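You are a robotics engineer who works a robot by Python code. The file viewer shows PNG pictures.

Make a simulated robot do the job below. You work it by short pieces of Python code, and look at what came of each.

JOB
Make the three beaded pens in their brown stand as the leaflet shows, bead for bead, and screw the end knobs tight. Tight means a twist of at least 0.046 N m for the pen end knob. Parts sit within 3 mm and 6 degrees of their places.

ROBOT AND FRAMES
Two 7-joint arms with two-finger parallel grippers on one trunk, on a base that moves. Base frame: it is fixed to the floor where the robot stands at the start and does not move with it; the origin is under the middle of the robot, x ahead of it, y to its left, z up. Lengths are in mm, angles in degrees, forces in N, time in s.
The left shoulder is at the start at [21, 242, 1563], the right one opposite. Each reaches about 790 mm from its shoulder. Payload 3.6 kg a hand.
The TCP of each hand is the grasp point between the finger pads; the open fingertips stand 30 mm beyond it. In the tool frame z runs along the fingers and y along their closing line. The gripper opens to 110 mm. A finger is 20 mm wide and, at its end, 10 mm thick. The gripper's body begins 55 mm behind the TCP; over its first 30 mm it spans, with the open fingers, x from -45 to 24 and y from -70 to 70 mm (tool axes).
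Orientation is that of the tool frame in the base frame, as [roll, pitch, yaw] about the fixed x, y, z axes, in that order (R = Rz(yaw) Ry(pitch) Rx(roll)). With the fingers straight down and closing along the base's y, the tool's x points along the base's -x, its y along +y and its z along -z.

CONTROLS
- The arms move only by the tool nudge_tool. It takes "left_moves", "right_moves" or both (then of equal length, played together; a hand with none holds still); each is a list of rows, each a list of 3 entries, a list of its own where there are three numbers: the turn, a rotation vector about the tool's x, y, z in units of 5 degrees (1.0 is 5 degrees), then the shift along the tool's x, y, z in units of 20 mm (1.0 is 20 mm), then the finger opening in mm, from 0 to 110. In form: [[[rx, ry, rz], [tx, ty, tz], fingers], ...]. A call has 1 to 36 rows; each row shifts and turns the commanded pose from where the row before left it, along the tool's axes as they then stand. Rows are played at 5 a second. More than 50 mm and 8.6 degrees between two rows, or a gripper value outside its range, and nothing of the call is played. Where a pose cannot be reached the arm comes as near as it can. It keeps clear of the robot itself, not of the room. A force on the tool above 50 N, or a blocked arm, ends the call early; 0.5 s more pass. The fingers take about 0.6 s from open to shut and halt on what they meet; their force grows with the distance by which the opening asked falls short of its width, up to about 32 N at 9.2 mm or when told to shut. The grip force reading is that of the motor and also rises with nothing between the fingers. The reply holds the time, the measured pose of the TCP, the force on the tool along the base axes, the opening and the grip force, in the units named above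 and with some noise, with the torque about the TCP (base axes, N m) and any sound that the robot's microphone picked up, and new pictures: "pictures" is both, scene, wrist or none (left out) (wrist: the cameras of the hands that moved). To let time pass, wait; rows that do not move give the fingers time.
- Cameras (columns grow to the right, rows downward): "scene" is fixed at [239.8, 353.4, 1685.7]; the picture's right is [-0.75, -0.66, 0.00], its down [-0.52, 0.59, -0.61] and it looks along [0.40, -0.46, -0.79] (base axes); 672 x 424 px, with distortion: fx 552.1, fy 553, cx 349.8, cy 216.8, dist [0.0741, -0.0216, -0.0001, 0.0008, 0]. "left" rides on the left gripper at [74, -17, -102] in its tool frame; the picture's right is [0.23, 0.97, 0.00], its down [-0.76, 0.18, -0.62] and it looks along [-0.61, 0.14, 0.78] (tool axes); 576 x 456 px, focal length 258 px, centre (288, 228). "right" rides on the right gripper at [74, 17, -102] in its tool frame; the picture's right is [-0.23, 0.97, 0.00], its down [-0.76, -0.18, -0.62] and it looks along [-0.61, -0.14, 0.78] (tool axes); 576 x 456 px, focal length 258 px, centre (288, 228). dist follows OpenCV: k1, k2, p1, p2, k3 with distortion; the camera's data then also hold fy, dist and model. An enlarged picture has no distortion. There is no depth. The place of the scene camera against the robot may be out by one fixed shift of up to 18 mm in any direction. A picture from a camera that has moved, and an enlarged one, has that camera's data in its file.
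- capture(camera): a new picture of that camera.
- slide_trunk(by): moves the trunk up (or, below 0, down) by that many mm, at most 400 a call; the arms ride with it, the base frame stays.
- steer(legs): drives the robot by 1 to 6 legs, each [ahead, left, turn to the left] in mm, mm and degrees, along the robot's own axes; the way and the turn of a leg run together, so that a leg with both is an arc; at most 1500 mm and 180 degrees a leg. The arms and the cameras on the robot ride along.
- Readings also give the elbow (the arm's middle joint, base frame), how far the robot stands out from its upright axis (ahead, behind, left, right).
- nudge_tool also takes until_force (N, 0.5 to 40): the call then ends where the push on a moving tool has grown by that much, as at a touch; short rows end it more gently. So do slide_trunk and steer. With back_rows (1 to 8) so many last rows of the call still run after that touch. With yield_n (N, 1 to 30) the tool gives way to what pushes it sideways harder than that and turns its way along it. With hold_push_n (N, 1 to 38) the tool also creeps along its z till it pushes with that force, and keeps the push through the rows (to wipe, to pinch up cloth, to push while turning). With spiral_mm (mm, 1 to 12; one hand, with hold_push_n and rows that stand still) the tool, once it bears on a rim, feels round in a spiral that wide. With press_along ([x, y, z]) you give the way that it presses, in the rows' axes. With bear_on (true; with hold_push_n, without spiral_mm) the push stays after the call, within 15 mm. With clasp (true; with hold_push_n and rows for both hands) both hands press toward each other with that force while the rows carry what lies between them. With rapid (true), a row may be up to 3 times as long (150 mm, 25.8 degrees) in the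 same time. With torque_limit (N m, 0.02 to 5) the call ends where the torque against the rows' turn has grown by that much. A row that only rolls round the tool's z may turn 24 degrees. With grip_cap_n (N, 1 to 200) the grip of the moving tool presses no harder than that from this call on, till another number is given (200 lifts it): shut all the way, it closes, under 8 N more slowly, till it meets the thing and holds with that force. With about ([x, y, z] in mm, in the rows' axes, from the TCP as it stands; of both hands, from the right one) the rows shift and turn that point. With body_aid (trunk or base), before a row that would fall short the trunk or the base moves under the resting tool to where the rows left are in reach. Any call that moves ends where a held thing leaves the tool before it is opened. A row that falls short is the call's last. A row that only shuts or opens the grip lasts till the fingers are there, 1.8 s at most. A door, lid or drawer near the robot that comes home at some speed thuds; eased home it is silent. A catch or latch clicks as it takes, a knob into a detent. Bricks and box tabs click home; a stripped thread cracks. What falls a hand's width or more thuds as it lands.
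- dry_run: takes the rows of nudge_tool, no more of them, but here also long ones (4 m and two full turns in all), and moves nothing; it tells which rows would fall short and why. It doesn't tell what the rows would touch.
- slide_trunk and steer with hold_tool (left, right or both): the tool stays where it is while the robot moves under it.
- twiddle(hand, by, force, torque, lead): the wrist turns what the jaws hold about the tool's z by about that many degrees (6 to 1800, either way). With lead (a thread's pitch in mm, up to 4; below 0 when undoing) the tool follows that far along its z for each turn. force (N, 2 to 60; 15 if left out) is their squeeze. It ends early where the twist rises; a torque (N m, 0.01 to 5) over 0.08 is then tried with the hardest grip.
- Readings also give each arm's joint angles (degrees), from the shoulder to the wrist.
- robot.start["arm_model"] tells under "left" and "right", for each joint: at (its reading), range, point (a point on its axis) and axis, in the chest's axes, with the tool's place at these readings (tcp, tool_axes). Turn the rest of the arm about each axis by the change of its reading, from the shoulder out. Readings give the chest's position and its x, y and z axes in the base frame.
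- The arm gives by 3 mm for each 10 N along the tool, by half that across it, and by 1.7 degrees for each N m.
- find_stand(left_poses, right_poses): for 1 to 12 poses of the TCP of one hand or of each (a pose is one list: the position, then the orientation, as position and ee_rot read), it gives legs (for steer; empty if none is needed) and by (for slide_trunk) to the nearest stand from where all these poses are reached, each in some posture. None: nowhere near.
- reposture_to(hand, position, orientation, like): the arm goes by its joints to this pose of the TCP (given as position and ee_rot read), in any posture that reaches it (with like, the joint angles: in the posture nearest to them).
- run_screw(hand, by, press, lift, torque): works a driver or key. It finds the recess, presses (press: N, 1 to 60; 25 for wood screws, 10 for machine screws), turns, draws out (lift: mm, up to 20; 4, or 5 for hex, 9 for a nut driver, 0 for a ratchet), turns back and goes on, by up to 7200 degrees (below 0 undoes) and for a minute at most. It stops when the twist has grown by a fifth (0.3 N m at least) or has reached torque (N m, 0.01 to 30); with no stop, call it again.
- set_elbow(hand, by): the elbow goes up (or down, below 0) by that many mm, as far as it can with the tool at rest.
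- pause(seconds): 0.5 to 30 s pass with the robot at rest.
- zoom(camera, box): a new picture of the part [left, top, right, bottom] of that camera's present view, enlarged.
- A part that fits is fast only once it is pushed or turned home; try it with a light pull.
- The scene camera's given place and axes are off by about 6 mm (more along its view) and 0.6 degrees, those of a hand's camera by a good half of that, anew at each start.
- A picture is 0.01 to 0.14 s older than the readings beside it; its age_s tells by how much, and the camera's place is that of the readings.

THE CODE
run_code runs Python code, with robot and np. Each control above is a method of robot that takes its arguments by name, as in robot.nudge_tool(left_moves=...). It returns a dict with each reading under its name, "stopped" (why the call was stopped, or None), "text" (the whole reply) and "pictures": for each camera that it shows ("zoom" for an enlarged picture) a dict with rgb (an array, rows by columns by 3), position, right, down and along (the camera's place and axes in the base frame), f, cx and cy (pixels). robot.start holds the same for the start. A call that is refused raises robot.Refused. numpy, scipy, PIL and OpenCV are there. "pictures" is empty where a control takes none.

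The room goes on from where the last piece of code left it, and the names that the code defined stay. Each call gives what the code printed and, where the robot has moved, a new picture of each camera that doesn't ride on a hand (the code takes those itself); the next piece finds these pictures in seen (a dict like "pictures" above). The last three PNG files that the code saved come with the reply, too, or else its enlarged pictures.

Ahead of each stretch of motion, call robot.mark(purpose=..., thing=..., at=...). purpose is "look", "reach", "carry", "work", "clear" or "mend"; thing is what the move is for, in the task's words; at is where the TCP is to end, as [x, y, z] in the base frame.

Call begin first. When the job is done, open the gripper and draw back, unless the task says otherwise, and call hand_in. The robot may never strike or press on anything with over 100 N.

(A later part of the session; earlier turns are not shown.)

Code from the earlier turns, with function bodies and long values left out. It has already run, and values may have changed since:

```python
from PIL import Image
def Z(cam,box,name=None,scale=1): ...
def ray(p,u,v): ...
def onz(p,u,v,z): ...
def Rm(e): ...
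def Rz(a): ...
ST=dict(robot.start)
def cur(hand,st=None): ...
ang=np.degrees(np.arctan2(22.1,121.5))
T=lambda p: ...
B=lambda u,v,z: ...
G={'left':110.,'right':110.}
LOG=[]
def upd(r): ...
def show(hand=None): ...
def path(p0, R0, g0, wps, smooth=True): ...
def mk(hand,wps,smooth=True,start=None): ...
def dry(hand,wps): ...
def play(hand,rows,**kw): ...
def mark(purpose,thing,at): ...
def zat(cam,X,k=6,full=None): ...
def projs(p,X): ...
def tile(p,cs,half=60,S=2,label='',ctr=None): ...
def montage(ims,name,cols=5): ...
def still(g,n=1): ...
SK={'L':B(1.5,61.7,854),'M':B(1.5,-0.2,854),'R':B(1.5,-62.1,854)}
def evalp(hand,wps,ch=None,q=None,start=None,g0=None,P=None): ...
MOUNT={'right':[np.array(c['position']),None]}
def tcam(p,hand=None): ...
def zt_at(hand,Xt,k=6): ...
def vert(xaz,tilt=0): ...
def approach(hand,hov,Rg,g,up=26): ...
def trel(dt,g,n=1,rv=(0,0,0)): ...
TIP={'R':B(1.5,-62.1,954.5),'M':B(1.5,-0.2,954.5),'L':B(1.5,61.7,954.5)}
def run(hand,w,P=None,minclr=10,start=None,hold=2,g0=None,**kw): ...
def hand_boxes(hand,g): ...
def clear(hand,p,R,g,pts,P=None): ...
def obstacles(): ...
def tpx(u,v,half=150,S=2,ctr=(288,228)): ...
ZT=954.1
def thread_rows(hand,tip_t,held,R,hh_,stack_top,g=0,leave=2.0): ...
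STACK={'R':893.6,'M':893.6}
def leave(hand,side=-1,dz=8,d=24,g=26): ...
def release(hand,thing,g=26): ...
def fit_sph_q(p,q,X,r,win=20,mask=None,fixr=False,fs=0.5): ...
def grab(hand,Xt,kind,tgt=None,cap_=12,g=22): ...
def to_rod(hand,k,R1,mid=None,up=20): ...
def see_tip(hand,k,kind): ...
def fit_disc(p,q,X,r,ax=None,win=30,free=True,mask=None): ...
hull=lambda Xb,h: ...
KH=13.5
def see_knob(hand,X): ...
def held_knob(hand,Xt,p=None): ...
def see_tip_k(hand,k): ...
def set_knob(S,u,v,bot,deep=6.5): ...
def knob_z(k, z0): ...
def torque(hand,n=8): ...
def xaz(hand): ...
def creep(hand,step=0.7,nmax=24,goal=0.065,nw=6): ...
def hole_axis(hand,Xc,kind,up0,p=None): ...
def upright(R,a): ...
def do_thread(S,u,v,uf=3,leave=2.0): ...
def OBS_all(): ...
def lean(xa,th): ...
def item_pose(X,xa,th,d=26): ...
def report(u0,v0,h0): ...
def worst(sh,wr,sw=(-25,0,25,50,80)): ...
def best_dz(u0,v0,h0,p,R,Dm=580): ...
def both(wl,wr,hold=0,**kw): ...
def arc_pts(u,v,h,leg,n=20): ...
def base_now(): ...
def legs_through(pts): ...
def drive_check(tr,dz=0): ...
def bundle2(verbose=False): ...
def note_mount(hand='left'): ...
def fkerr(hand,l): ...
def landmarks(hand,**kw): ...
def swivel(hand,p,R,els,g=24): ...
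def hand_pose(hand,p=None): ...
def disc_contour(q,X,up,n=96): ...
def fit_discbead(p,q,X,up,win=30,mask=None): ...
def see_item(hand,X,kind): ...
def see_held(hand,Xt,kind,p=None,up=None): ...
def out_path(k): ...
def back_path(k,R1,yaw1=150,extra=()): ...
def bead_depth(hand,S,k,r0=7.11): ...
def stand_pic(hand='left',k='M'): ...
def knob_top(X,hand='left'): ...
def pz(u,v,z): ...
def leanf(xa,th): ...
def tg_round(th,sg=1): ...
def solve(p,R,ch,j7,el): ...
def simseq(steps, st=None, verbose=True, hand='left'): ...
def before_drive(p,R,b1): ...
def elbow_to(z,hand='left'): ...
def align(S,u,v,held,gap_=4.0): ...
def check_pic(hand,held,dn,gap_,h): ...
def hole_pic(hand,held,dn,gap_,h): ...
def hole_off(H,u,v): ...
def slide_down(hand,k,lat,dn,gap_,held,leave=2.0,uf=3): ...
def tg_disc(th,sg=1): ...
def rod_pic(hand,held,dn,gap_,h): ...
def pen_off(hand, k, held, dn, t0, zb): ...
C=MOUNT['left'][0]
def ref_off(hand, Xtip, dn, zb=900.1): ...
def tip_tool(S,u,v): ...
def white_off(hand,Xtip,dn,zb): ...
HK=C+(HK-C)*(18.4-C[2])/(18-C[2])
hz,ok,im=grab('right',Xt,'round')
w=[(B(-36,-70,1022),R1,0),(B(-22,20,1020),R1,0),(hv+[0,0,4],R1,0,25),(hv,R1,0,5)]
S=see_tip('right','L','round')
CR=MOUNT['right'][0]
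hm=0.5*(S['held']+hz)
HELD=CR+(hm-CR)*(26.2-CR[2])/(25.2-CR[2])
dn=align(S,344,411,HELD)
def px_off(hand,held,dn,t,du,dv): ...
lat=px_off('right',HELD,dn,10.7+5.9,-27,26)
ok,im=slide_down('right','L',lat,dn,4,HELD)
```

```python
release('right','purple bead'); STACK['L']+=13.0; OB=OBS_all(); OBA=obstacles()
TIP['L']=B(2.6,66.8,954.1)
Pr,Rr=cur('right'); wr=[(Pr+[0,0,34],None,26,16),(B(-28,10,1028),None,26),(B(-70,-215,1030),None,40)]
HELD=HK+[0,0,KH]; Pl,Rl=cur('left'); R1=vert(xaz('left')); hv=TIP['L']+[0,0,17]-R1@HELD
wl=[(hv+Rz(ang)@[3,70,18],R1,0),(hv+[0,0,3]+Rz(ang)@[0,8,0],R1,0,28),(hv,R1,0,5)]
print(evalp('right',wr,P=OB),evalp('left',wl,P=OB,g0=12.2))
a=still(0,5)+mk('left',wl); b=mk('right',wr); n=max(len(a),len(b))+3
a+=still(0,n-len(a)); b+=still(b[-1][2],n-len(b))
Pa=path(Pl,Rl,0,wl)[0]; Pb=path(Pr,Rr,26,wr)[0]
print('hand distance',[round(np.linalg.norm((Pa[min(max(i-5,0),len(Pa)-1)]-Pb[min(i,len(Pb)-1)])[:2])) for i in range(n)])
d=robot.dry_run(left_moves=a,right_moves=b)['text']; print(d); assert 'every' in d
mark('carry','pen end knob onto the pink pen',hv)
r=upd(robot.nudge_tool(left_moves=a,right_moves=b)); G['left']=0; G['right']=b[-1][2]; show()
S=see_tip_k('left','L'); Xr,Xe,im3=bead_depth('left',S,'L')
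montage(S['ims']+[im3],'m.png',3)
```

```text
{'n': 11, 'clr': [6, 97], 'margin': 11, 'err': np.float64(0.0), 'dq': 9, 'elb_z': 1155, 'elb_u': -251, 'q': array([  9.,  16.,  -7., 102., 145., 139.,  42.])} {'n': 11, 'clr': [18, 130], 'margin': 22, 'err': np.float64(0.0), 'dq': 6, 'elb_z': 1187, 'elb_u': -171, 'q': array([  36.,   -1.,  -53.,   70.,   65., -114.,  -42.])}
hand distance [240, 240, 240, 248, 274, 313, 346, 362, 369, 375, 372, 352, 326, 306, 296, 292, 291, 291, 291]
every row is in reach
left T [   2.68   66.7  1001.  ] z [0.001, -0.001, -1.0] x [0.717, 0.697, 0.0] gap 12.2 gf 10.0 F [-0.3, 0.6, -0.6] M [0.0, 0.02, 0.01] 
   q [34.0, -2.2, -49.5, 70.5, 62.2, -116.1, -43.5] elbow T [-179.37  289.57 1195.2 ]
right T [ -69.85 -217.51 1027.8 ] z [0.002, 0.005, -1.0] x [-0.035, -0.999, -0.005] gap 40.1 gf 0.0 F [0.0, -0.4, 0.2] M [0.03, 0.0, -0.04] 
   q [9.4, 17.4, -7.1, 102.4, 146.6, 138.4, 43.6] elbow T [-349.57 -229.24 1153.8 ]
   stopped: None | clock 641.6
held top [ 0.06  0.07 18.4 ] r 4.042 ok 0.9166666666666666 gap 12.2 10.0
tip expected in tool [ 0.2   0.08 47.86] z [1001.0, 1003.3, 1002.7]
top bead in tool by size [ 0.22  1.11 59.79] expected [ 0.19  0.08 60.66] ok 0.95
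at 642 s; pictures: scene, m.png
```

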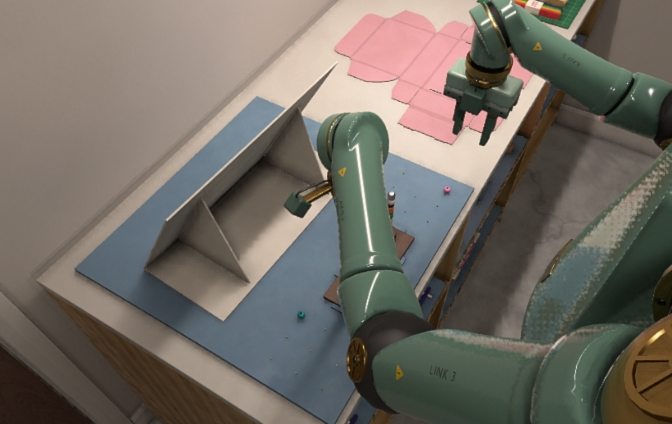

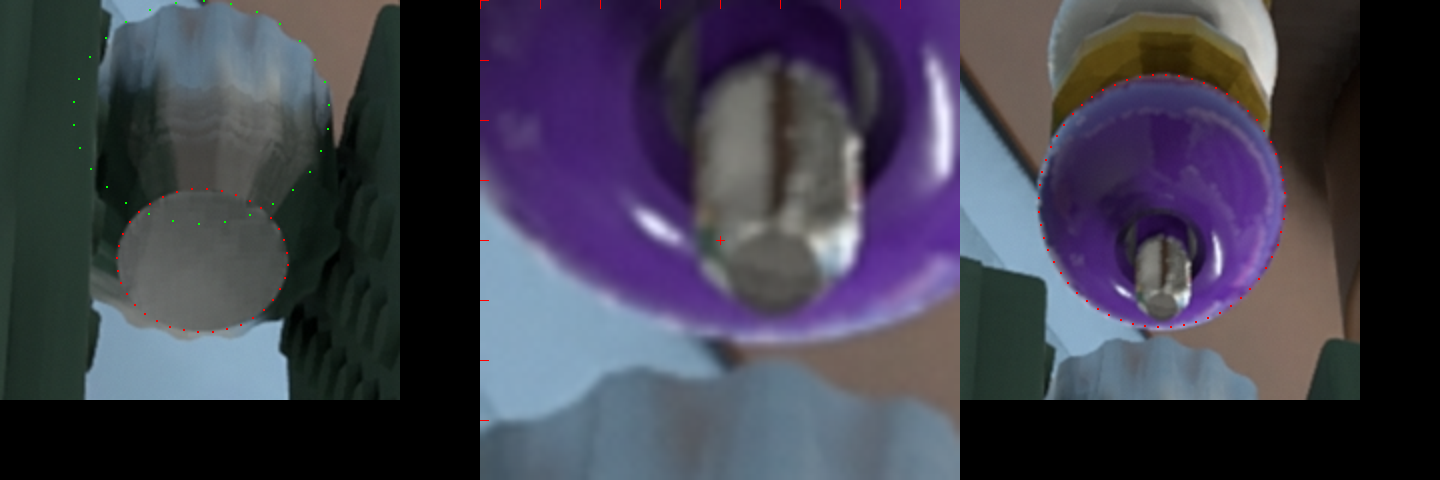

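```python
HK=C+(S['held']-[0,0,KH]-C)*(18.0-C[2])/(18.4-C[2]); bot=HK+[0,0,KH]; print(HK)
dn=S['R'].T@[0,0,-1.]; Xt0=tip_tool(S,294,272); Xt0=C+(Xt0-C)*(Xt0[2]-0.45-C[2])/(Xt0[2]-C[2]); print(Xt0)
def top_off(hand,Xtip,dn,zb=941.3):
    X=Xtip+dn*(ZT-zb); p=zt_at(hand,X,k=6); q=tcam(p)
    x,c,ok=fit_sph_q(p,q,X,7.11,win=22,fixr=True,mask=lambda c:(((c-c.mean(0))[:,1]<5)&((c-c.mean(0))[:,0]>-45))*1.0); o,d=ray(q,x[0],x[1]); t=((X-o)@dn)/(d@dn)
    print('bead',(o+t*d-X).round(2),round(ok,2)); return o+t*d-X,tile(p,[c[::2]],150,2,ctr=x[:2]+[0,30])
def sock_off(hand,Xtip,dn):
    ax=np.linalg.svd(dn[None])[2][[1,2,0]].T; X=Xtip+dn*(ZT-854); p=zt_at(hand,X,k=5); q=tcam(p)
    x,c,ok=fit_disc(p,q,X,15.5,ax=ax,win=30,free=False); o,d=ray(q,x[0],x[1]); t=((X-o)@dn)/(d@dn); print('socket',(o+t*d-X).round(2),round(ok,2)); return o+t*d-X,tile(p,[c[::2]],150,2,ctr=x[:2])
b0,i0=top_off('left',Xt0,dn); s0,j0=sock_off('left',Xt0,dn)
gap=(Xt0-bot)@dn; lat=(Xt0-bot)-gap*dn; print(lat,gap)
r=play('left',trel(lat+(gap-5)*dn,0,2)+trel(2*dn,0,1)+still(0,2)); show('left')
b1,i1=top_off('left',bot+3*dn,dn); s1,j1=sock_off('left',bot+3*dn,dn); print('change',(b1-b0).round(2),(s1-s0).round(2))
montage([i0,i1,j0,j1],'m.png',2)
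```

```text
[ 0.31  0.01 18.  ]
[ 0.08  1.05 47.41]
bead [-0.02  0.07  0.  ] 1.0
socket [-2.25  1.31  0.  ] 0.74
[-0.24  1.05  0.  ] 15.907273431800048
left T [  4.    66.15 988.8 ] z [0.001, -0.001, -1.0] x [0.717, 0.697, 0.0] gap 12.2 gf 11.2 F [1.0, 0.1, 0.0] M [0.0, 0.02, 0.0] 
   q [34.2, -2.5, -50.4, 67.6, 60.4, -112.2, -45.8] elbow T [-175.83  291.17 1198.  ]
   stopped: None | clock 642.6
bead [-0.66 -0.29 -0.  ] 1.0
socket [-2.77  0.89  0.  ] 0.64
change [-0.64 -0.36 -0.  ] [-0.52 -0.41 -0.  ]
at 643 s; pictures: scene, m.png
```

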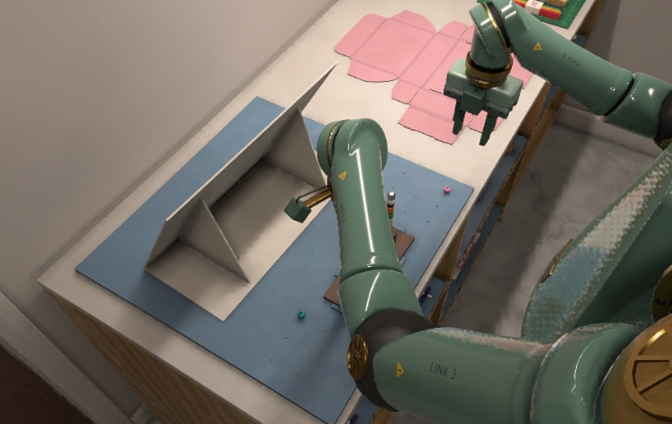

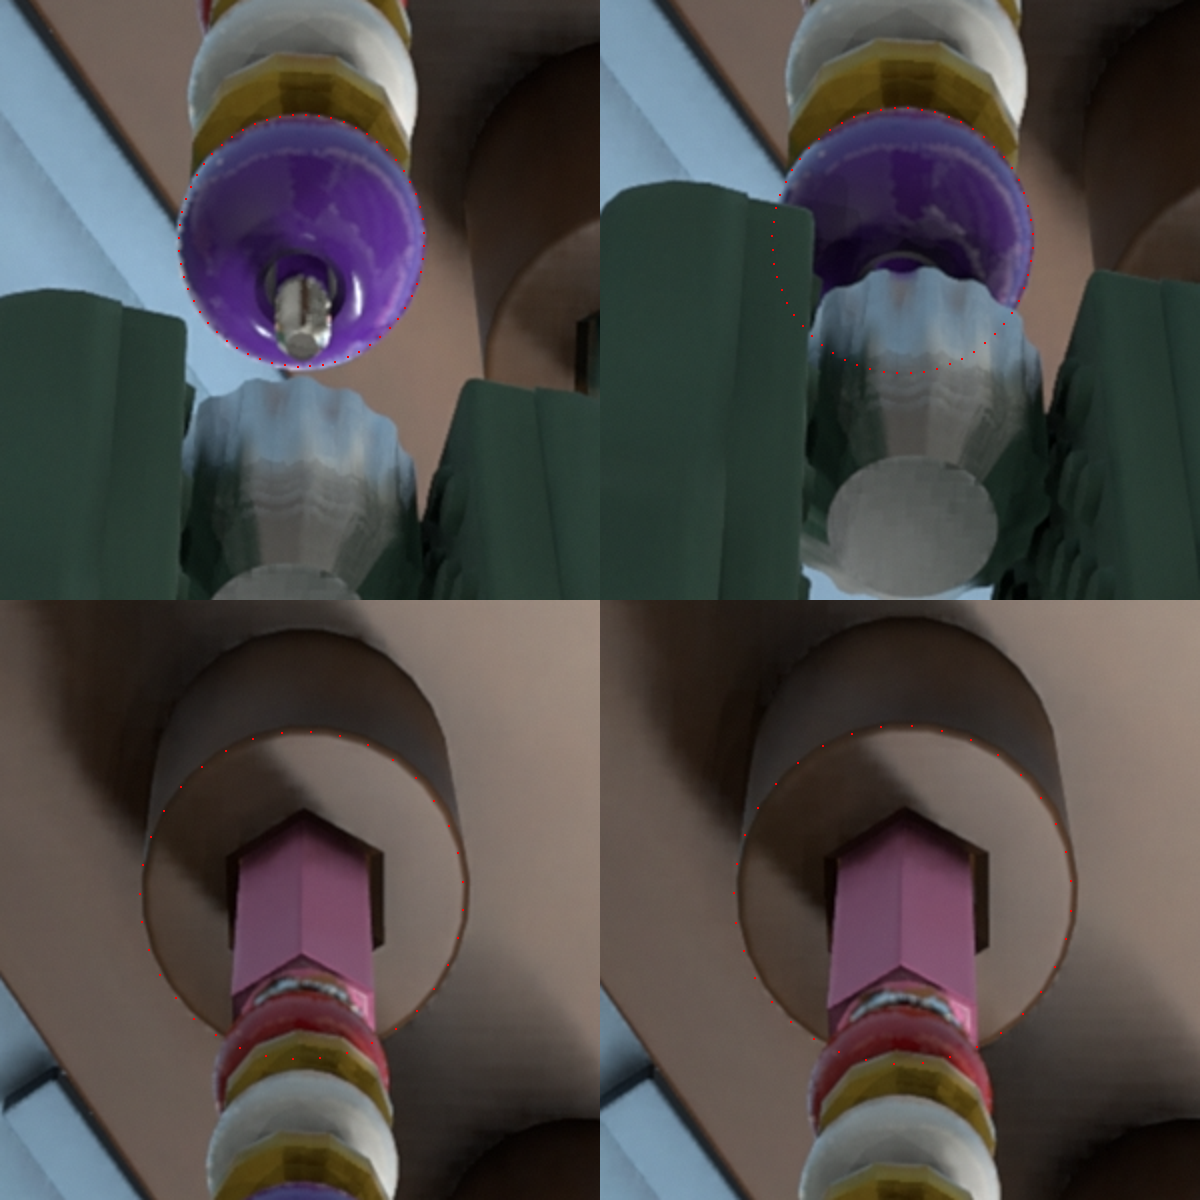

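```python
z0=hand_pose('left')[0][2]
mark('carry','pen end knob onto the pink pen',cur('left')[0]-[0,0,5.2])
r=play('left',trel(np.array([-0.6,-0.37,0])+1.5*dn,0,2)+trel(7.7*dn,0,11),until_force=2.5); show('left')
P,R,al=hand_pose('left'); print('depth on rod',round(z0-P[2]-3,2),[a[2].round(1) for a in al])
b2,i2=top_off('left',bot-2.2*dn,dn); s2,j2=sock_off('left',bot-2.2*dn,dn); print('change',(b2-b0).round(2),(s2-s0).round(2))
hz,ok,im=held_knob('left',HK)
montage([i2,im],'m.png',2)
```

```text
STOP stopped in row 12 (left hand): the force on the tool changed by as much as was asked; the commanded pose now lies on the row's line, as far along as the tool got
left T [  2.95  65.94 984.  ] z [-0.0, -0.002, -1.0] x [0.717, 0.697, -0.002] gap 12.2 gf 10.5 F [-0.8, 1.1, 1.5] M [-0.06, -0.01, -0.01] 
   q [34.2, -2.6, -50.8, 66.4, 59.6, -110.5, -46.8] elbow T [-181.27  292.56 1194.4 ]
   stopped: stopped in row 12 (left hand): the force on the tool changed by as much as was asked; the commanded pose now lies on the row's line, as far along as the tool got | clock 645.5
depth on rod 2.46 [np.float64(984.0), np.float64(984.5), np.float64(983.2)]
bead [-0.31  0.12  0.  ] 1.0
socket [-2.15  1.06  0.  ] 0.81
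change [-0.29  0.05 -0.  ] [ 0.1  -0.25 -0.  ]
held top [ 0.5 -0.1 18. ] r 4.053 ok 0.9444444444444444 gap 12.2 10.5
at 645 s; pictures: scene, m.png
```

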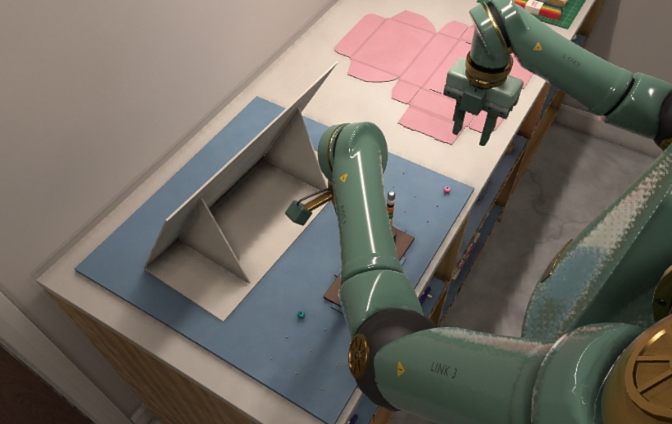

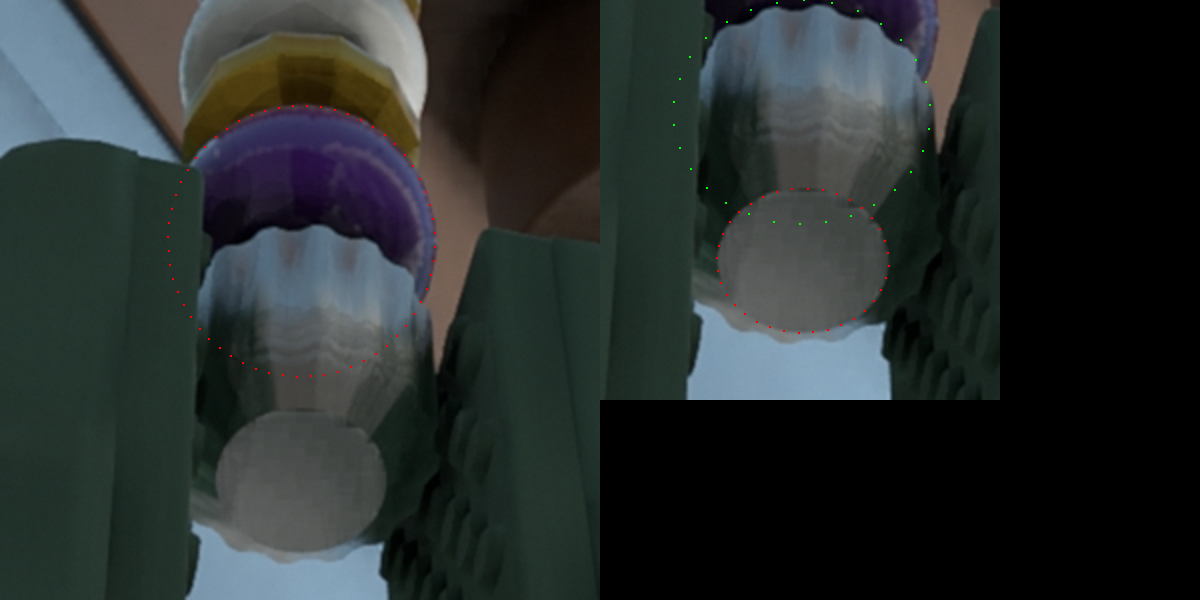

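```python
mark('work','screw the pen end knob tight on the pink pen',np.array([*SK['L'][:2],980.5]))
r=play('left',trel([-1.8,1.0,0.1],0,2)+still(0,2)); print(ST.get('left_mean force'))
b2,i2=top_off('left',bot-2.2*dn,dn); s2,j2=sock_off('left',bot-2.2*dn,dn)
assert np.linalg.norm(b2[:2])<1.0
r=upd(robot.twiddle(hand='left',by=1800,force=12,torque=0.07,lead=0.9)); G['left']=ST['left_finger_gap']; show('left')
print({k:v for k,v in r.items() if k in('stopped','fingers rolled','strokes')}); print([l for l in r['text'].split('\n') if 'sound' in l])
hz,ok,im=held_knob('left',np.array([0,0,18.5]))
stand_pic('left','L').save('m.png')
```

```text
[-0.13, 0.34, 1.33]
bead [-0.2   0.06  0.  ] 1.0
socket [-0.72  0.48  0.  ] 0.75
left T [  1.51  64.17 981.8 ] z [0.004, 0.013, -1.0] x [0.384, -0.923, -0.01] gap 20.6 gf 0.1 F [-0.7, 0.3, 0.4] M [0.03, -0.02, 0.03] 
   q [45.7, 3.0, -72.6, 65.6, 73.9, -99.8, -151.4] elbow T [-136.46  308.7  1230.1 ]
   stopped: None | clock 710.6
{'stopped': None, 'fingers rolled': 830.0, 'strokes': 10}
[]
held top [-1.82  0.08 18.5 ] r 3.992 ok 0.8888888888888888 gap 20.6 0.1
at 711 s; pictures: scene, m.png
```

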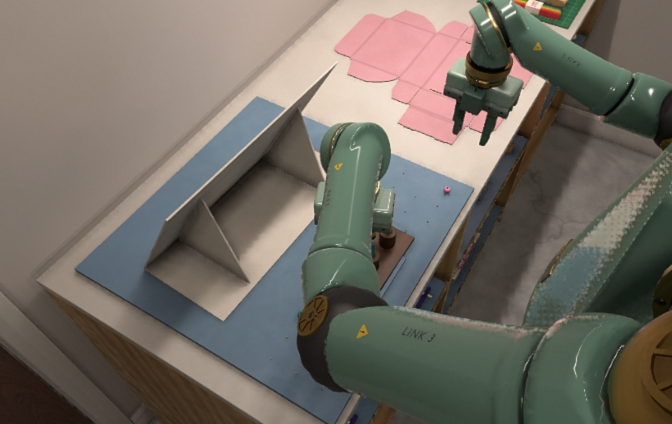

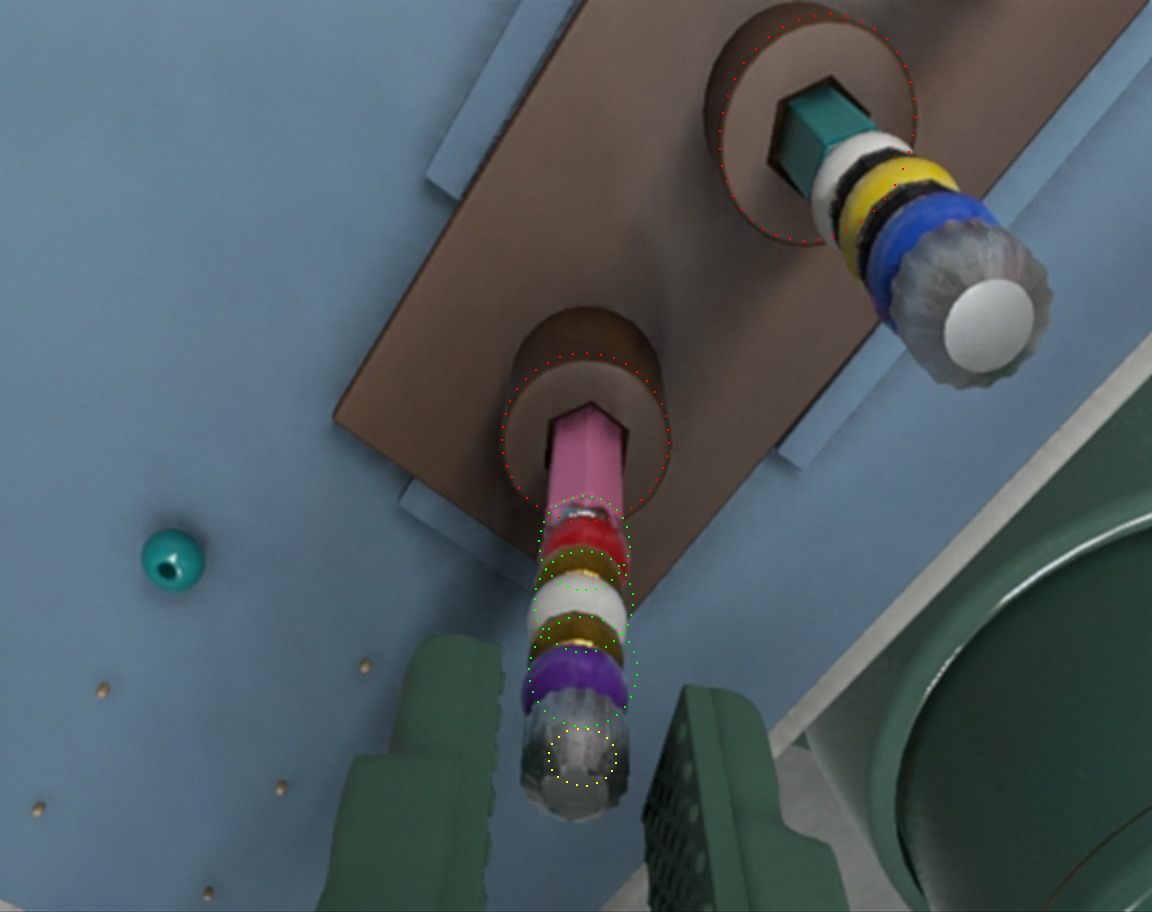

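```python
r=upd(robot.twiddle(hand='left',by=1000,force=12,torque=0.07,lead=0.9)); G['left']=ST['left_finger_gap']; show('left')
print({k:v for k,v in r.items() if k in('stopped','fingers rolled','strokes')}); print([l for l in r['text'].split('\n') if 'sound' in l])
hz,ok,im=held_knob('left',np.array([0,0,18.0]))
stand_pic('left','L').save('m.png')
```

```text
left T [  1.65  64.95 981.1 ] z [0.008, 0.005, -1.0] x [0.729, 0.684, 0.009] gap 21.4 gf 0.0 F [0.4, -0.2, 0.3] M [0.01, 0.01, 0.0] 
   q [38.6, 0.5, -60.3, 66.4, 65.5, -106.0, -44.2] elbow T [-160.22  303.78 1208.7 ]
   stopped: the twist at the wrist rose to the torque asked for | clock 760.4
{'stopped': 'the twist at the wrist rose to the torque asked for', 'fingers rolled': 633.0, 'strokes': 6}
[]
held top [-1.72  1.19 18.  ] r 4.001 ok 0.9305555555555556 gap 21.4 0.0
at 760 s; pictures: scene, m.png
```

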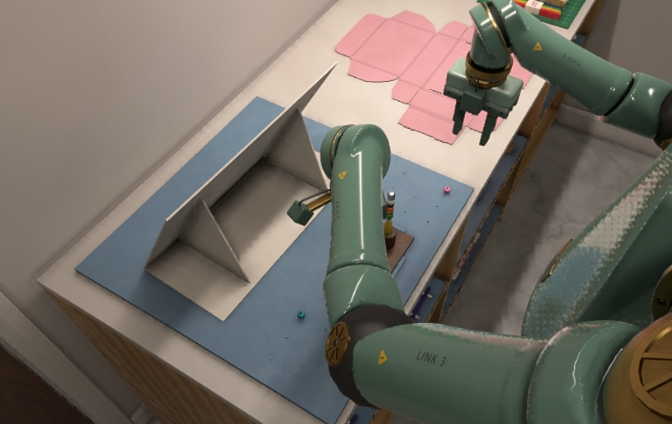

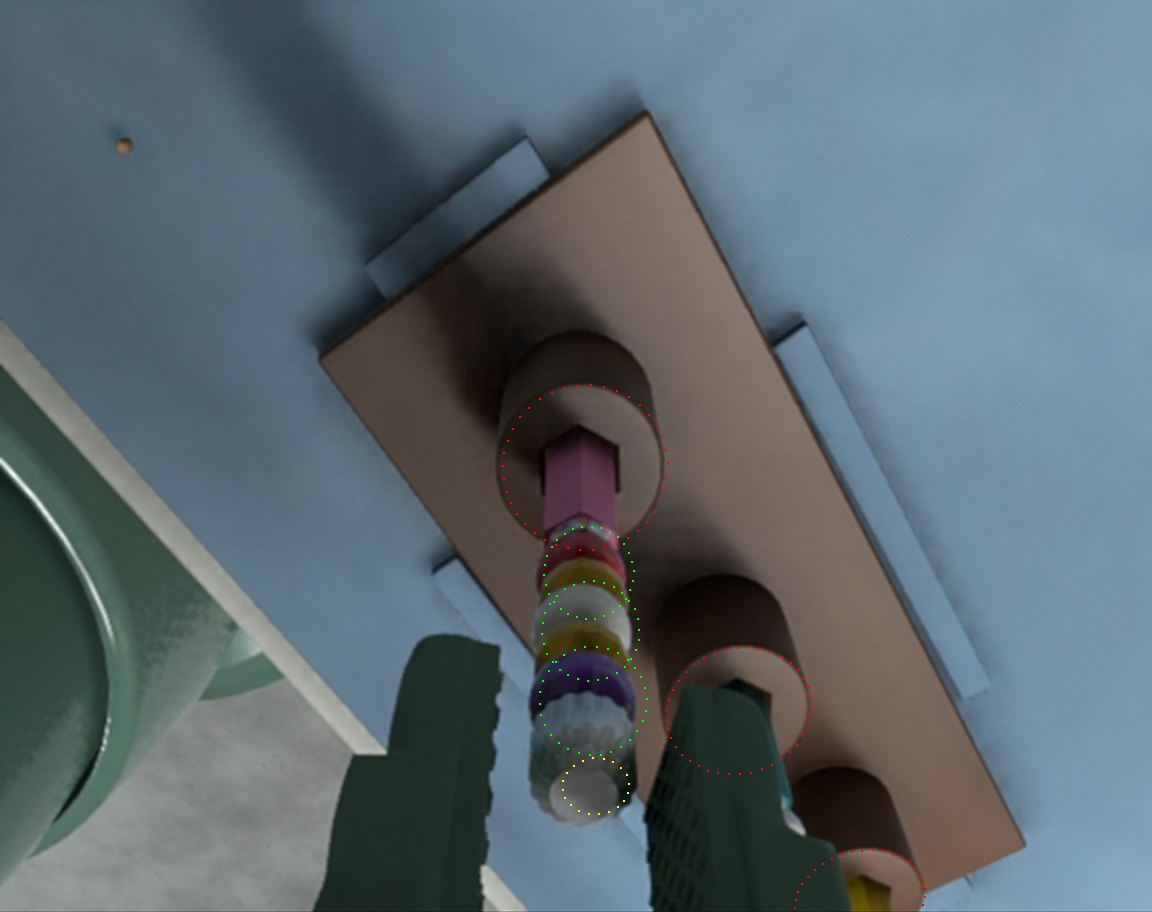

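```python
for l in LOG:
    if 262<l['clock']<299 and 'right_ee_rot' in l:
        R_=Rm(l['right_ee_rot']); print(l['clock'],round(np.degrees(np.arctan2(R_[1,0],R_[0,0])),1),round(float(-R_[:,2]@np.array(l['right_wrist_torque'])),3),l['right_finger_gap'],l['right_grip_force'],l['right_position'][2],(l['stopped'] or '')[:70])
```

```text
264.3 94.9 -0.0 21.4 0.0 976.2 the twist at the wrist rose to the torque asked for
266.2 94.9 -0.01 12.2 11.5 976.9 
268.9 90.0 0.058 12.2 10.9 976.7 stopped in row 7 (right hand): the torque grew by the amount asked; th
269.5 90.0 0.019 12.2 11.2 976.8 
269.8 90.0 0.019 12.2 10.9 976.8 
270.1 90.0 0.049 12.2 11.9 976.8 
270.4 90.0 0.059 12.2 11.5 976.8 
270.7 90.0 0.058 12.2 11.4 976.8 
271.0 90.0 0.019 12.2 11.2 976.8 
271.3 90.0 0.059 12.2 11.7 976.9 
271.6 90.0 0.049 12.2 11.3 976.9 
271.9 90.0 0.049 12.2 11.3 976.9 
272.2 90.0 -0.021 12.2 11.2 976.9 
272.5 90.0 0.069 12.2 11.0 976.9 
272.8 90.0 0.009 12.2 11.0 976.8 
273.3 89.6 0.059 12.2 11.8 976.9 
273.6 88.9 0.049 12.2 11.3 977.1 
274.2 88.1 0.08 12.2 11.2 977.0 
274.8 87.5 0.09 12.2 11.5 977.1 
275.1 86.7 0.089 12.2 11.8 976.2 
275.8 85.9 0.07 12.3 11.6 976.4 
276.0 85.9 0.078 12.3 11.3 977.8 
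276.3 86.0 0.07 12.3 11.6 977.8 
276.6 86.0 0.079 12.3 11.3 977.9 
276.9 86.0 0.09 12.3 11.5 977.9 
277.2 85.9 0.099 12.3 11.7 977.9 
277.5 85.9 0.05 12.3 11.6 977.9 
277.8 85.9 0.08 12.3 11.1 978.0 
278.1 85.9 0.071 12.3 11.5 978.0 
278.7 85.9 -0.01 26.5 0.1 979.2 
284.7 -59.7 0.022 26.5 0.2 844.5 
286.9 -59.7 0.025 13.5 9.8 842.6 
290.6 -19.7 -0.014 13.5 9.7 999.7 
294.2 -19.8 0.01 13.5 9.8 940.8 
294.7 -19.8 0.014 25.5 0.0 941.3 
296.6 -19.7 0.01 25.5 0.0 1019.7 
298.3 -19.7 -0.03 25.5 0.0 1120.3
at 760 s; pictures: none, as the robot has not moved
```

```python
def hold_torque(hand,n):
    v=[]
    for i in range(n):
        r=upd(robot.nudge_tool(**{hand+'_moves':still(0,1)})); v.append(-cur(hand)[1][:,2]@np.array(r[hand+'_wrist_torque']))
    return v
def prove(hand,Xk,g):
    y0=xaz(hand)
    play(hand,trel([Xk[0],Xk[1],Xk[2]-18.3],g,1)+still(g,1)+still(0,3)+trel([0,0,0],0,3,rv=(0,0,6))+still(0,1),grip_cap_n=12)
    for k in range(5):
        v=hold_torque(hand,8); m_=np.mean(v); print('turned',round(y0-xaz(hand),1),'torque',round(m_,3),'+-',round(np.std(v)/np.sqrt(7),3))
        if m_>0.062: break
        play(hand,trel([0,0,0],0,2,rv=(0,0,float(np.clip((0.075-m_)/0.0095,1.5,4))))+still(0,1))
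    return m_
mark('work','check that the pink pen end knob is tight',cur('left')[0])
m_=prove('left',hz,21); show('left'); print([l for x in LOG[-30:] for l in x.get('text','').split('\n') if 'sound' in l])
```

```text
turned 5.6 torque 0.051 +- 0.009
turned 8.2 torque 0.081 +- 0.007
left T [  0.64  64.43 980.8 ] z [0.01, 0.005, -1.0] x [0.819, 0.573, 0.01] gap 12.3 gf 11.3 F [1.9, 0.0, 1.8] M [-0.04, -0.04, 0.09] 
   q [39.2, 0.7, -61.5, 66.5, 66.2, -105.5, -51.8] elbow T [-157.3   304.77 1210.  ]
   stopped: None | clock 769.2
[]
at 769 s; pictures: scene
```

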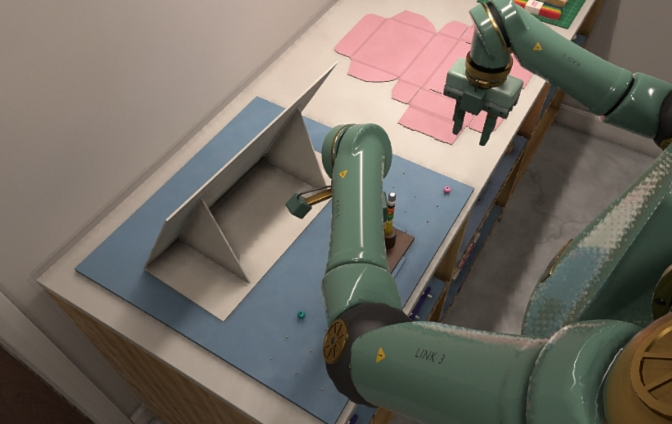

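```python
release('left','pen end knob of the pink pen',g=24); STACK['L']=963.5; OB=OBS_all(); OBA=obstacles()
P,R,al=hand_pose('left'); KM=np.array([*SK['M'][:2],963.3])
hz,ok,im=held_knob('left',np.array([0,0,18.0])); dn=R.T@[0,0,-1.]; s_,j_=sock_off('left',hz+dn*9.3,dn)
P,R=cur('left'); Rv=vert(xaz('left')); hov=KM+[0,0,42]
w=[(P+[0,0,30],None,24,15),(0.5*(P+hov)*[1,1,0]+[0,0,1016],Rv,24,25),(hov+[0,0,6],Rv,24,25),(hov,Rv,24,6)]
print(dry('left',w+[(KM+[0,0,17],Rv,24)]),evalp('left',w,P=OB)); montage([im,j_],'m.png',2)
```

```text
held top [ 0.26  1.27 18.  ] r 4.04 ok 0.9305555555555556 gap 24.1 0.0
socket [ 0.25 -0.64  0.  ] 0.79
(9, 'every row is in reach') {'n': 8, 'clr': [2, 104], 'margin': 14, 'err': np.float64(0.0), 'dq': 5, 'elb_z': 1211, 'elb_u': -141, 'q': array([  48.,   -9.,  -69.,   54.,   72., -101.,  -50.])}
at 770 s; pictures: scene, m.png
```

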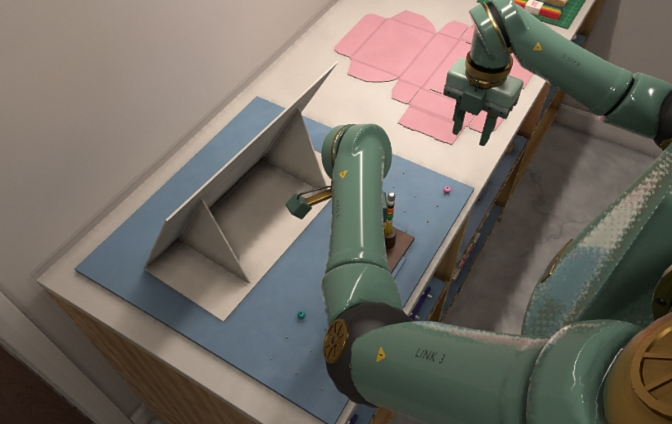

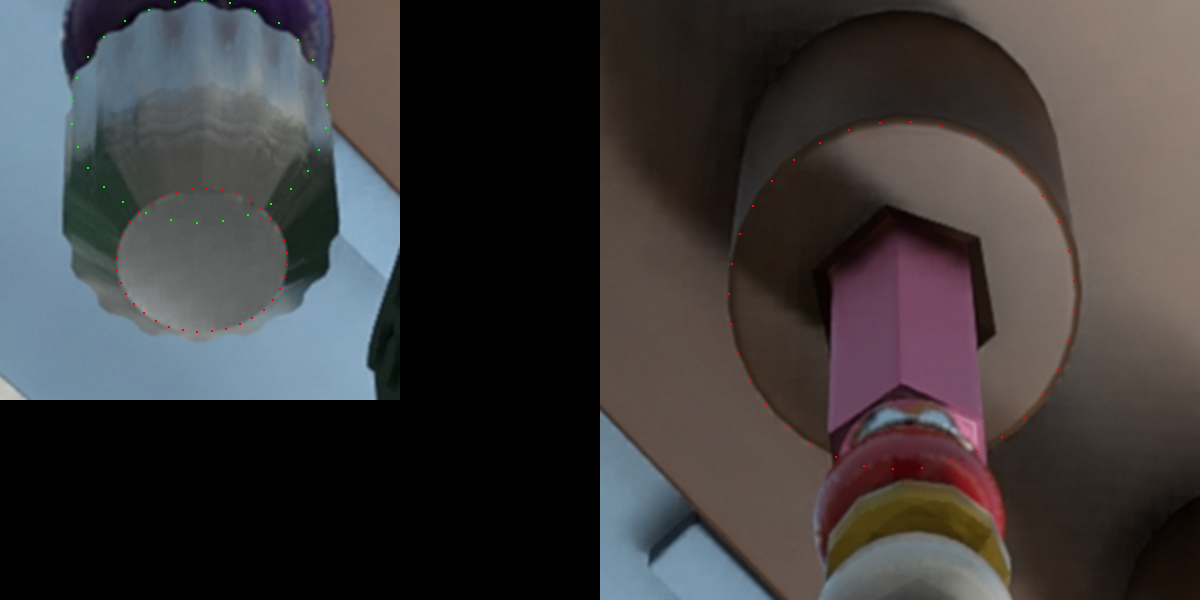

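```python
mark('reach','pen end knob of the teal pen',KM+[0,0,18])
r=run('left',w,minclr=1); show('left')
P,R,al=hand_pose('left'); Xt=R.T@(KM-P); p=zt_at('left',Xt); q=tcam(p); x,c,ok=fit_disc(p,q,Xt,4.0,win=35); Xz=onz(q,*x[:2],Xt[2]); Xs=C+(Xz-C)*4.0/x[2]
print(Xz,Xs,ok,x[2]); tile(p,[c[::2]],130,2,ctr=x[:2]-[0,40]).save('m.png')
```

```text
(8, 'every row is in reach') {'n': 8, 'clr': [2, 104], 'margin': 14, 'err': np.float64(0.0), 'dq': 5, 'elb_z': 1211, 'elb_u': -141, 'q': array([  48.,   -9.,  -69.,   54.,   72., -101.,  -50.])}
left T [   2.43   -0.04 1005.2 ] z [0.0, 0.002, -1.0] x [0.819, 0.573, 0.002] gap 24.1 gf 0.0 F [0.0, -0.5, 0.0] M [0.02, 0.02, 0.0] 
   q [44.5, -10.5, -61.9, 53.9, 66.2, -104.8, -51.5] elbow T [-153.98  239.22 1236.4 ]
   stopped: None | clock 772.3
[-0.42 -1.56 42.16] [-0.21 -1.61 41.76] 0.9722222222222222 4.010797320525891
at 772 s; pictures: scene, m.png
```

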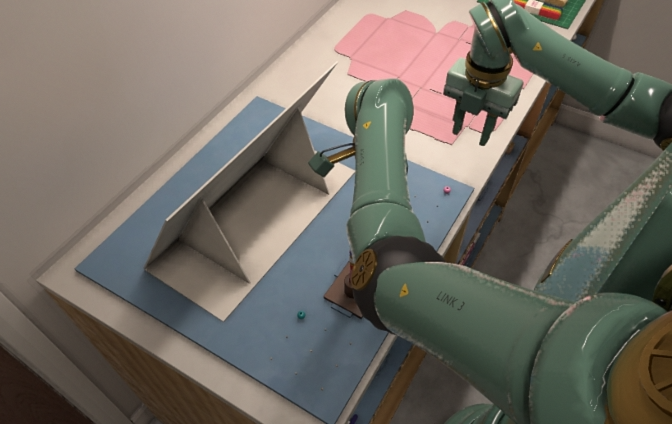

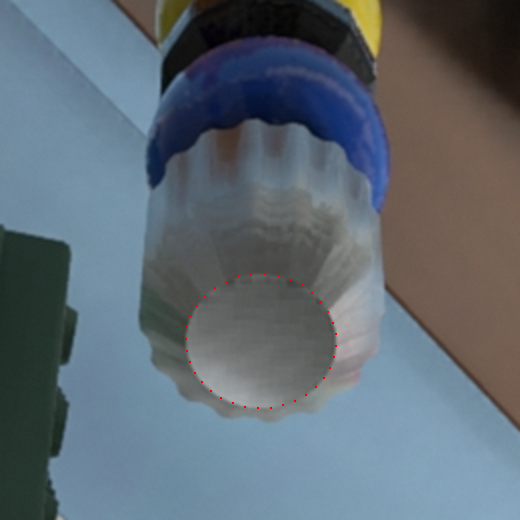

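```python
Xk=0.5*(Xz+Xs)
r=play('left',trel(Xk-[0,0,19.5],24,3)+still(24,1))
hz,ok,im=held_knob('left',np.array([0,0,19.5])); assert ok>0.7 and np.abs(hz[:2]).max()<3
mark('work','check that the teal pen end knob is tight',cur('left')[0])
m_=prove('left',hz,24); show('left'); print([l for x in LOG[-30:] for l in x.get('text','').split('\n') if 'sound' in l])
hz,ok,im=held_knob('left',np.array([0,0,18.3])); dn=cur('left')[1].T@[0,0,-1.]; s_,j_=sock_off('left',hz+dn*9.3,dn); montage([im,j_],'m.png',2)
```

```text
held top [-0.06  0.77 19.5 ] r 4.002 ok 0.9166666666666666 gap 24.1 0.1
turned 6.3 torque 0.026 +- 0.006
turned 10.1 torque 0.045 +- 0.008
turned 13.3 torque 0.055 +- 0.006
turned 15.5 torque 0.069 +- 0.007
left T [  0.73   0.68 983.7 ] z [-0.006, 0.002, -1.0] x [0.943, 0.334, -0.005] gap 12.4 gf 9.4 F [-0.2, -0.2, 0.8] M [0.02, 0.04, 0.07] 
   q [44.9, -11.6, -64.5, 48.1, 65.0, -98.1, -70.6] elbow T [-153.99  235.76 1238.2 ]
   stopped: None | clock 788.0
[]
held top [ 0.88 -0.16 18.3 ] r 4.014 ok 1.0 gap 12.4 9.4
socket [-1.22 -0.94  0.01] 0.78
at 788 s; pictures: scene, m.png
```

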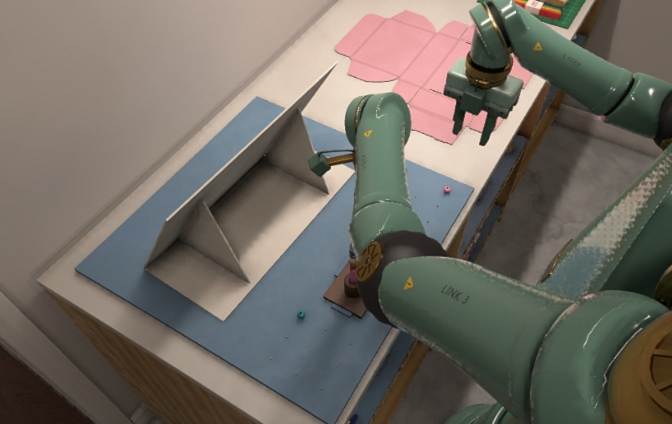

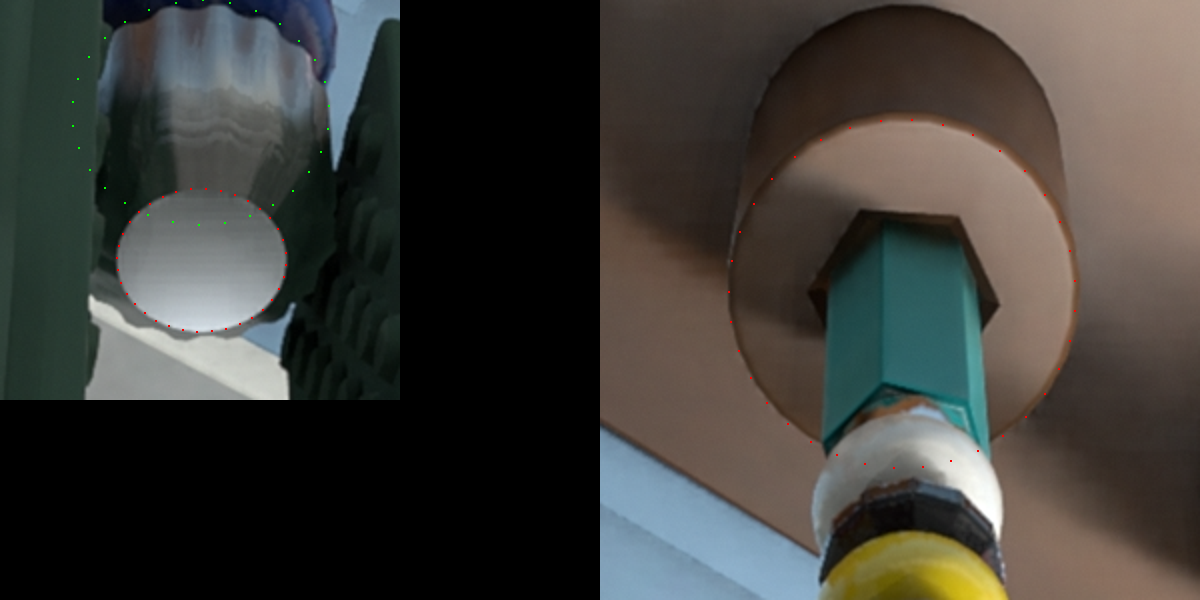

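```python
v=hold_torque('left',10); print('held',np.mean(v).round(3),(np.std(v)/3).round(3))
if np.mean(v)<0.064:
    play('left',trel([0,0,0],0,2,rv=(0,0,2.0))+still(0,1)); v=hold_torque('left',10); print('held',np.mean(v).round(3),(np.std(v)/3).round(3))
release('left','pen end knob of the teal pen',g=26)
v0=[-cur('left')[1][:,2]@np.array(l['left_wrist_torque']) for l in LOG if l.get('left_finger_gap',0)>20 and 'left_wrist_torque' in l and l['clock']>700]
print('unloaded',np.mean(v0).round(3),len(v0)); print([l for x in LOG[-30:] for l in x.get('text','').split('\n') if 'sound' in l])
hz,ok,im=held_knob('left',np.array([0,0,18.8])); dn=cur('left')[1].T@[0,0,-1.]; s_,j_=sock_off('left',hz+dn*9.3,dn); montage([im,j_],'m.png',2); show('left')
```

```text
held 0.068 0.007
unloaded 0.012 6
[]
held top [-0.93 -0.91 18.8 ] r 4.011 ok 1.0 gap 26.2 0.0
socket [-0.   -0.26  0.  ] 0.78
left T [  1.13   0.61 983.2 ] z [-0.006, 0.002, -1.0] x [0.942, 0.335, -0.005] gap 26.2 gf 0.0 F [-0.5, -0.5, 0.7] M [-0.01, 0.04, 0.02] 
   q [45.0, -11.7, -64.5, 47.8, 65.0, -97.9, -70.8] elbow T [-152.54  235.4  1239.3 ]
   stopped: None | clock 791.6
at 792 s; pictures: scene, m.png
```

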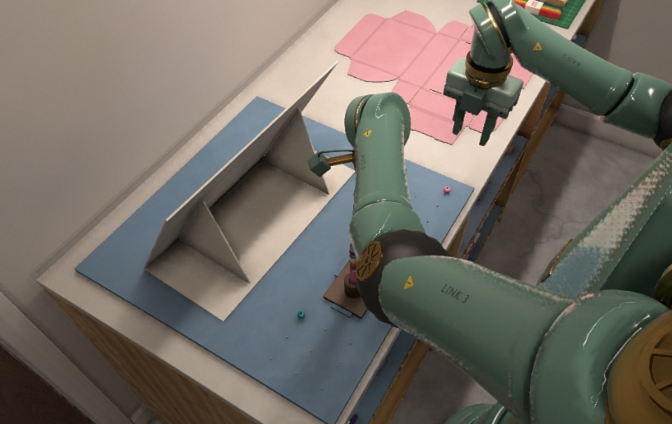

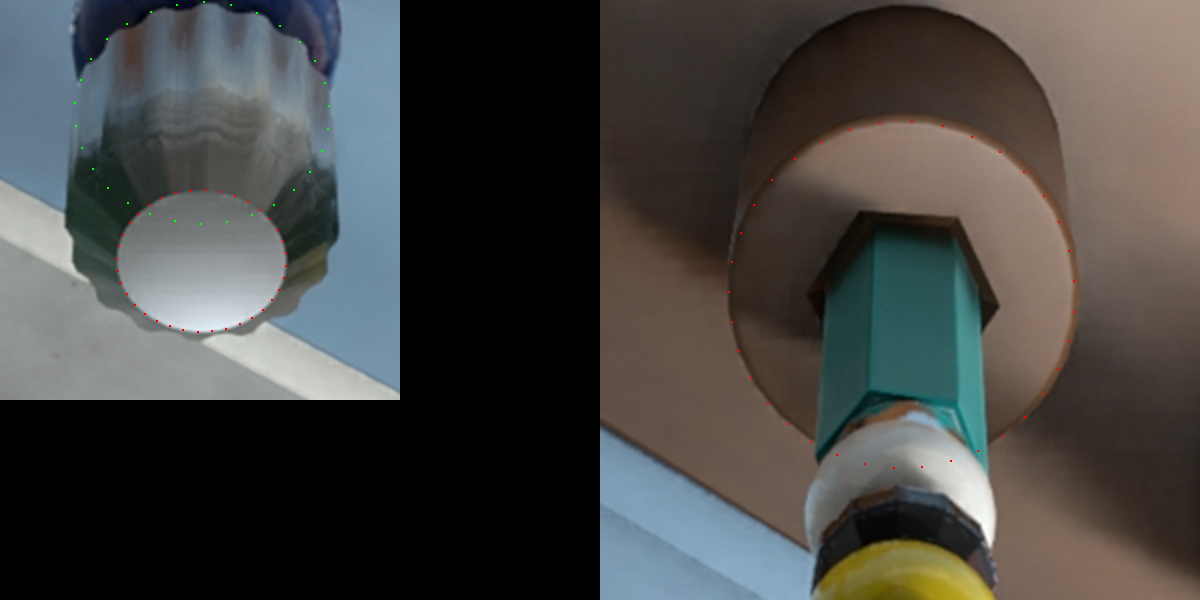

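```python
P,R=cur('left'); pe=B(-30,320,1060)
w=[(P+[0,0,32],None,26,15),(B(-12,70,1040),None,32),(pe,None,40)]
mark('clear','the three finished pens',pe)
r=run('left',w,minclr=2); show()
ims=[Image.fromarray(zat('scene',B(*T(SK[k])[:2],915),6)['rgb']).crop((186,0,486,424)).resize((450,636),Image.BICUBIC) for k in 'LMR']
montage(ims,'m.png',3)
Z('scene',[270,160,480,370],'n.png',2);
v0=[-Rm(l['left_ee_rot'])[:,2]@np.array(l['left_wrist_torque']) for l in LOG if l.get('left_finger_gap',0)>20 and 'left_wrist_torque' in l]
print('unloaded',np.mean(v0).round(4),len(v0))
print([ (x['clock'],k,x[k]) for x in LOG for k in x if 'sound' in k or 'heard' in k or 'microphone' in k])
```

```text
(12, 'every row is in reach') {'n': 12, 'clr': [6, 106], 'margin': 12, 'err': np.float64(0.0), 'dq': 11, 'elb_z': 1235, 'elb_u': -129, 'q': array([  36.,   50.,  -59.,  111.,   89., -107.,  -67.])}
left T [ -28.56  321.3  1057.  ] z [-0.001, -0.002, -1.0] x [0.942, 0.335, -0.002] gap 40.0 gf 0.1 F [0.0, 0.0, -0.4] M [0.0, -0.02, 0.02] 
   q [26.8, 45.8, -47.0, 111.2, 87.9, -115.1, -68.2] elbow T [-216.37  539.94 1245.4 ]
right T [ -69.9 -217.2 1027.8] z [0.002, 0.005, -1.0] x [-0.035, -0.999, -0.005] gap 40.1 gf 0.1 F [-0.2, -0.5, -0.1] M [-0.01, -0.01, -0.03] 
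   q [9.4, 17.2, -7.0, 102.2, 146.6, 138.1, 43.6] elbow T [-352.23 -229.37 1156.4 ]
   stopped: None | clock 794.7
unloaded 0.0018 140
[]
at 795 s; pictures: scene, m.png, n.png
```

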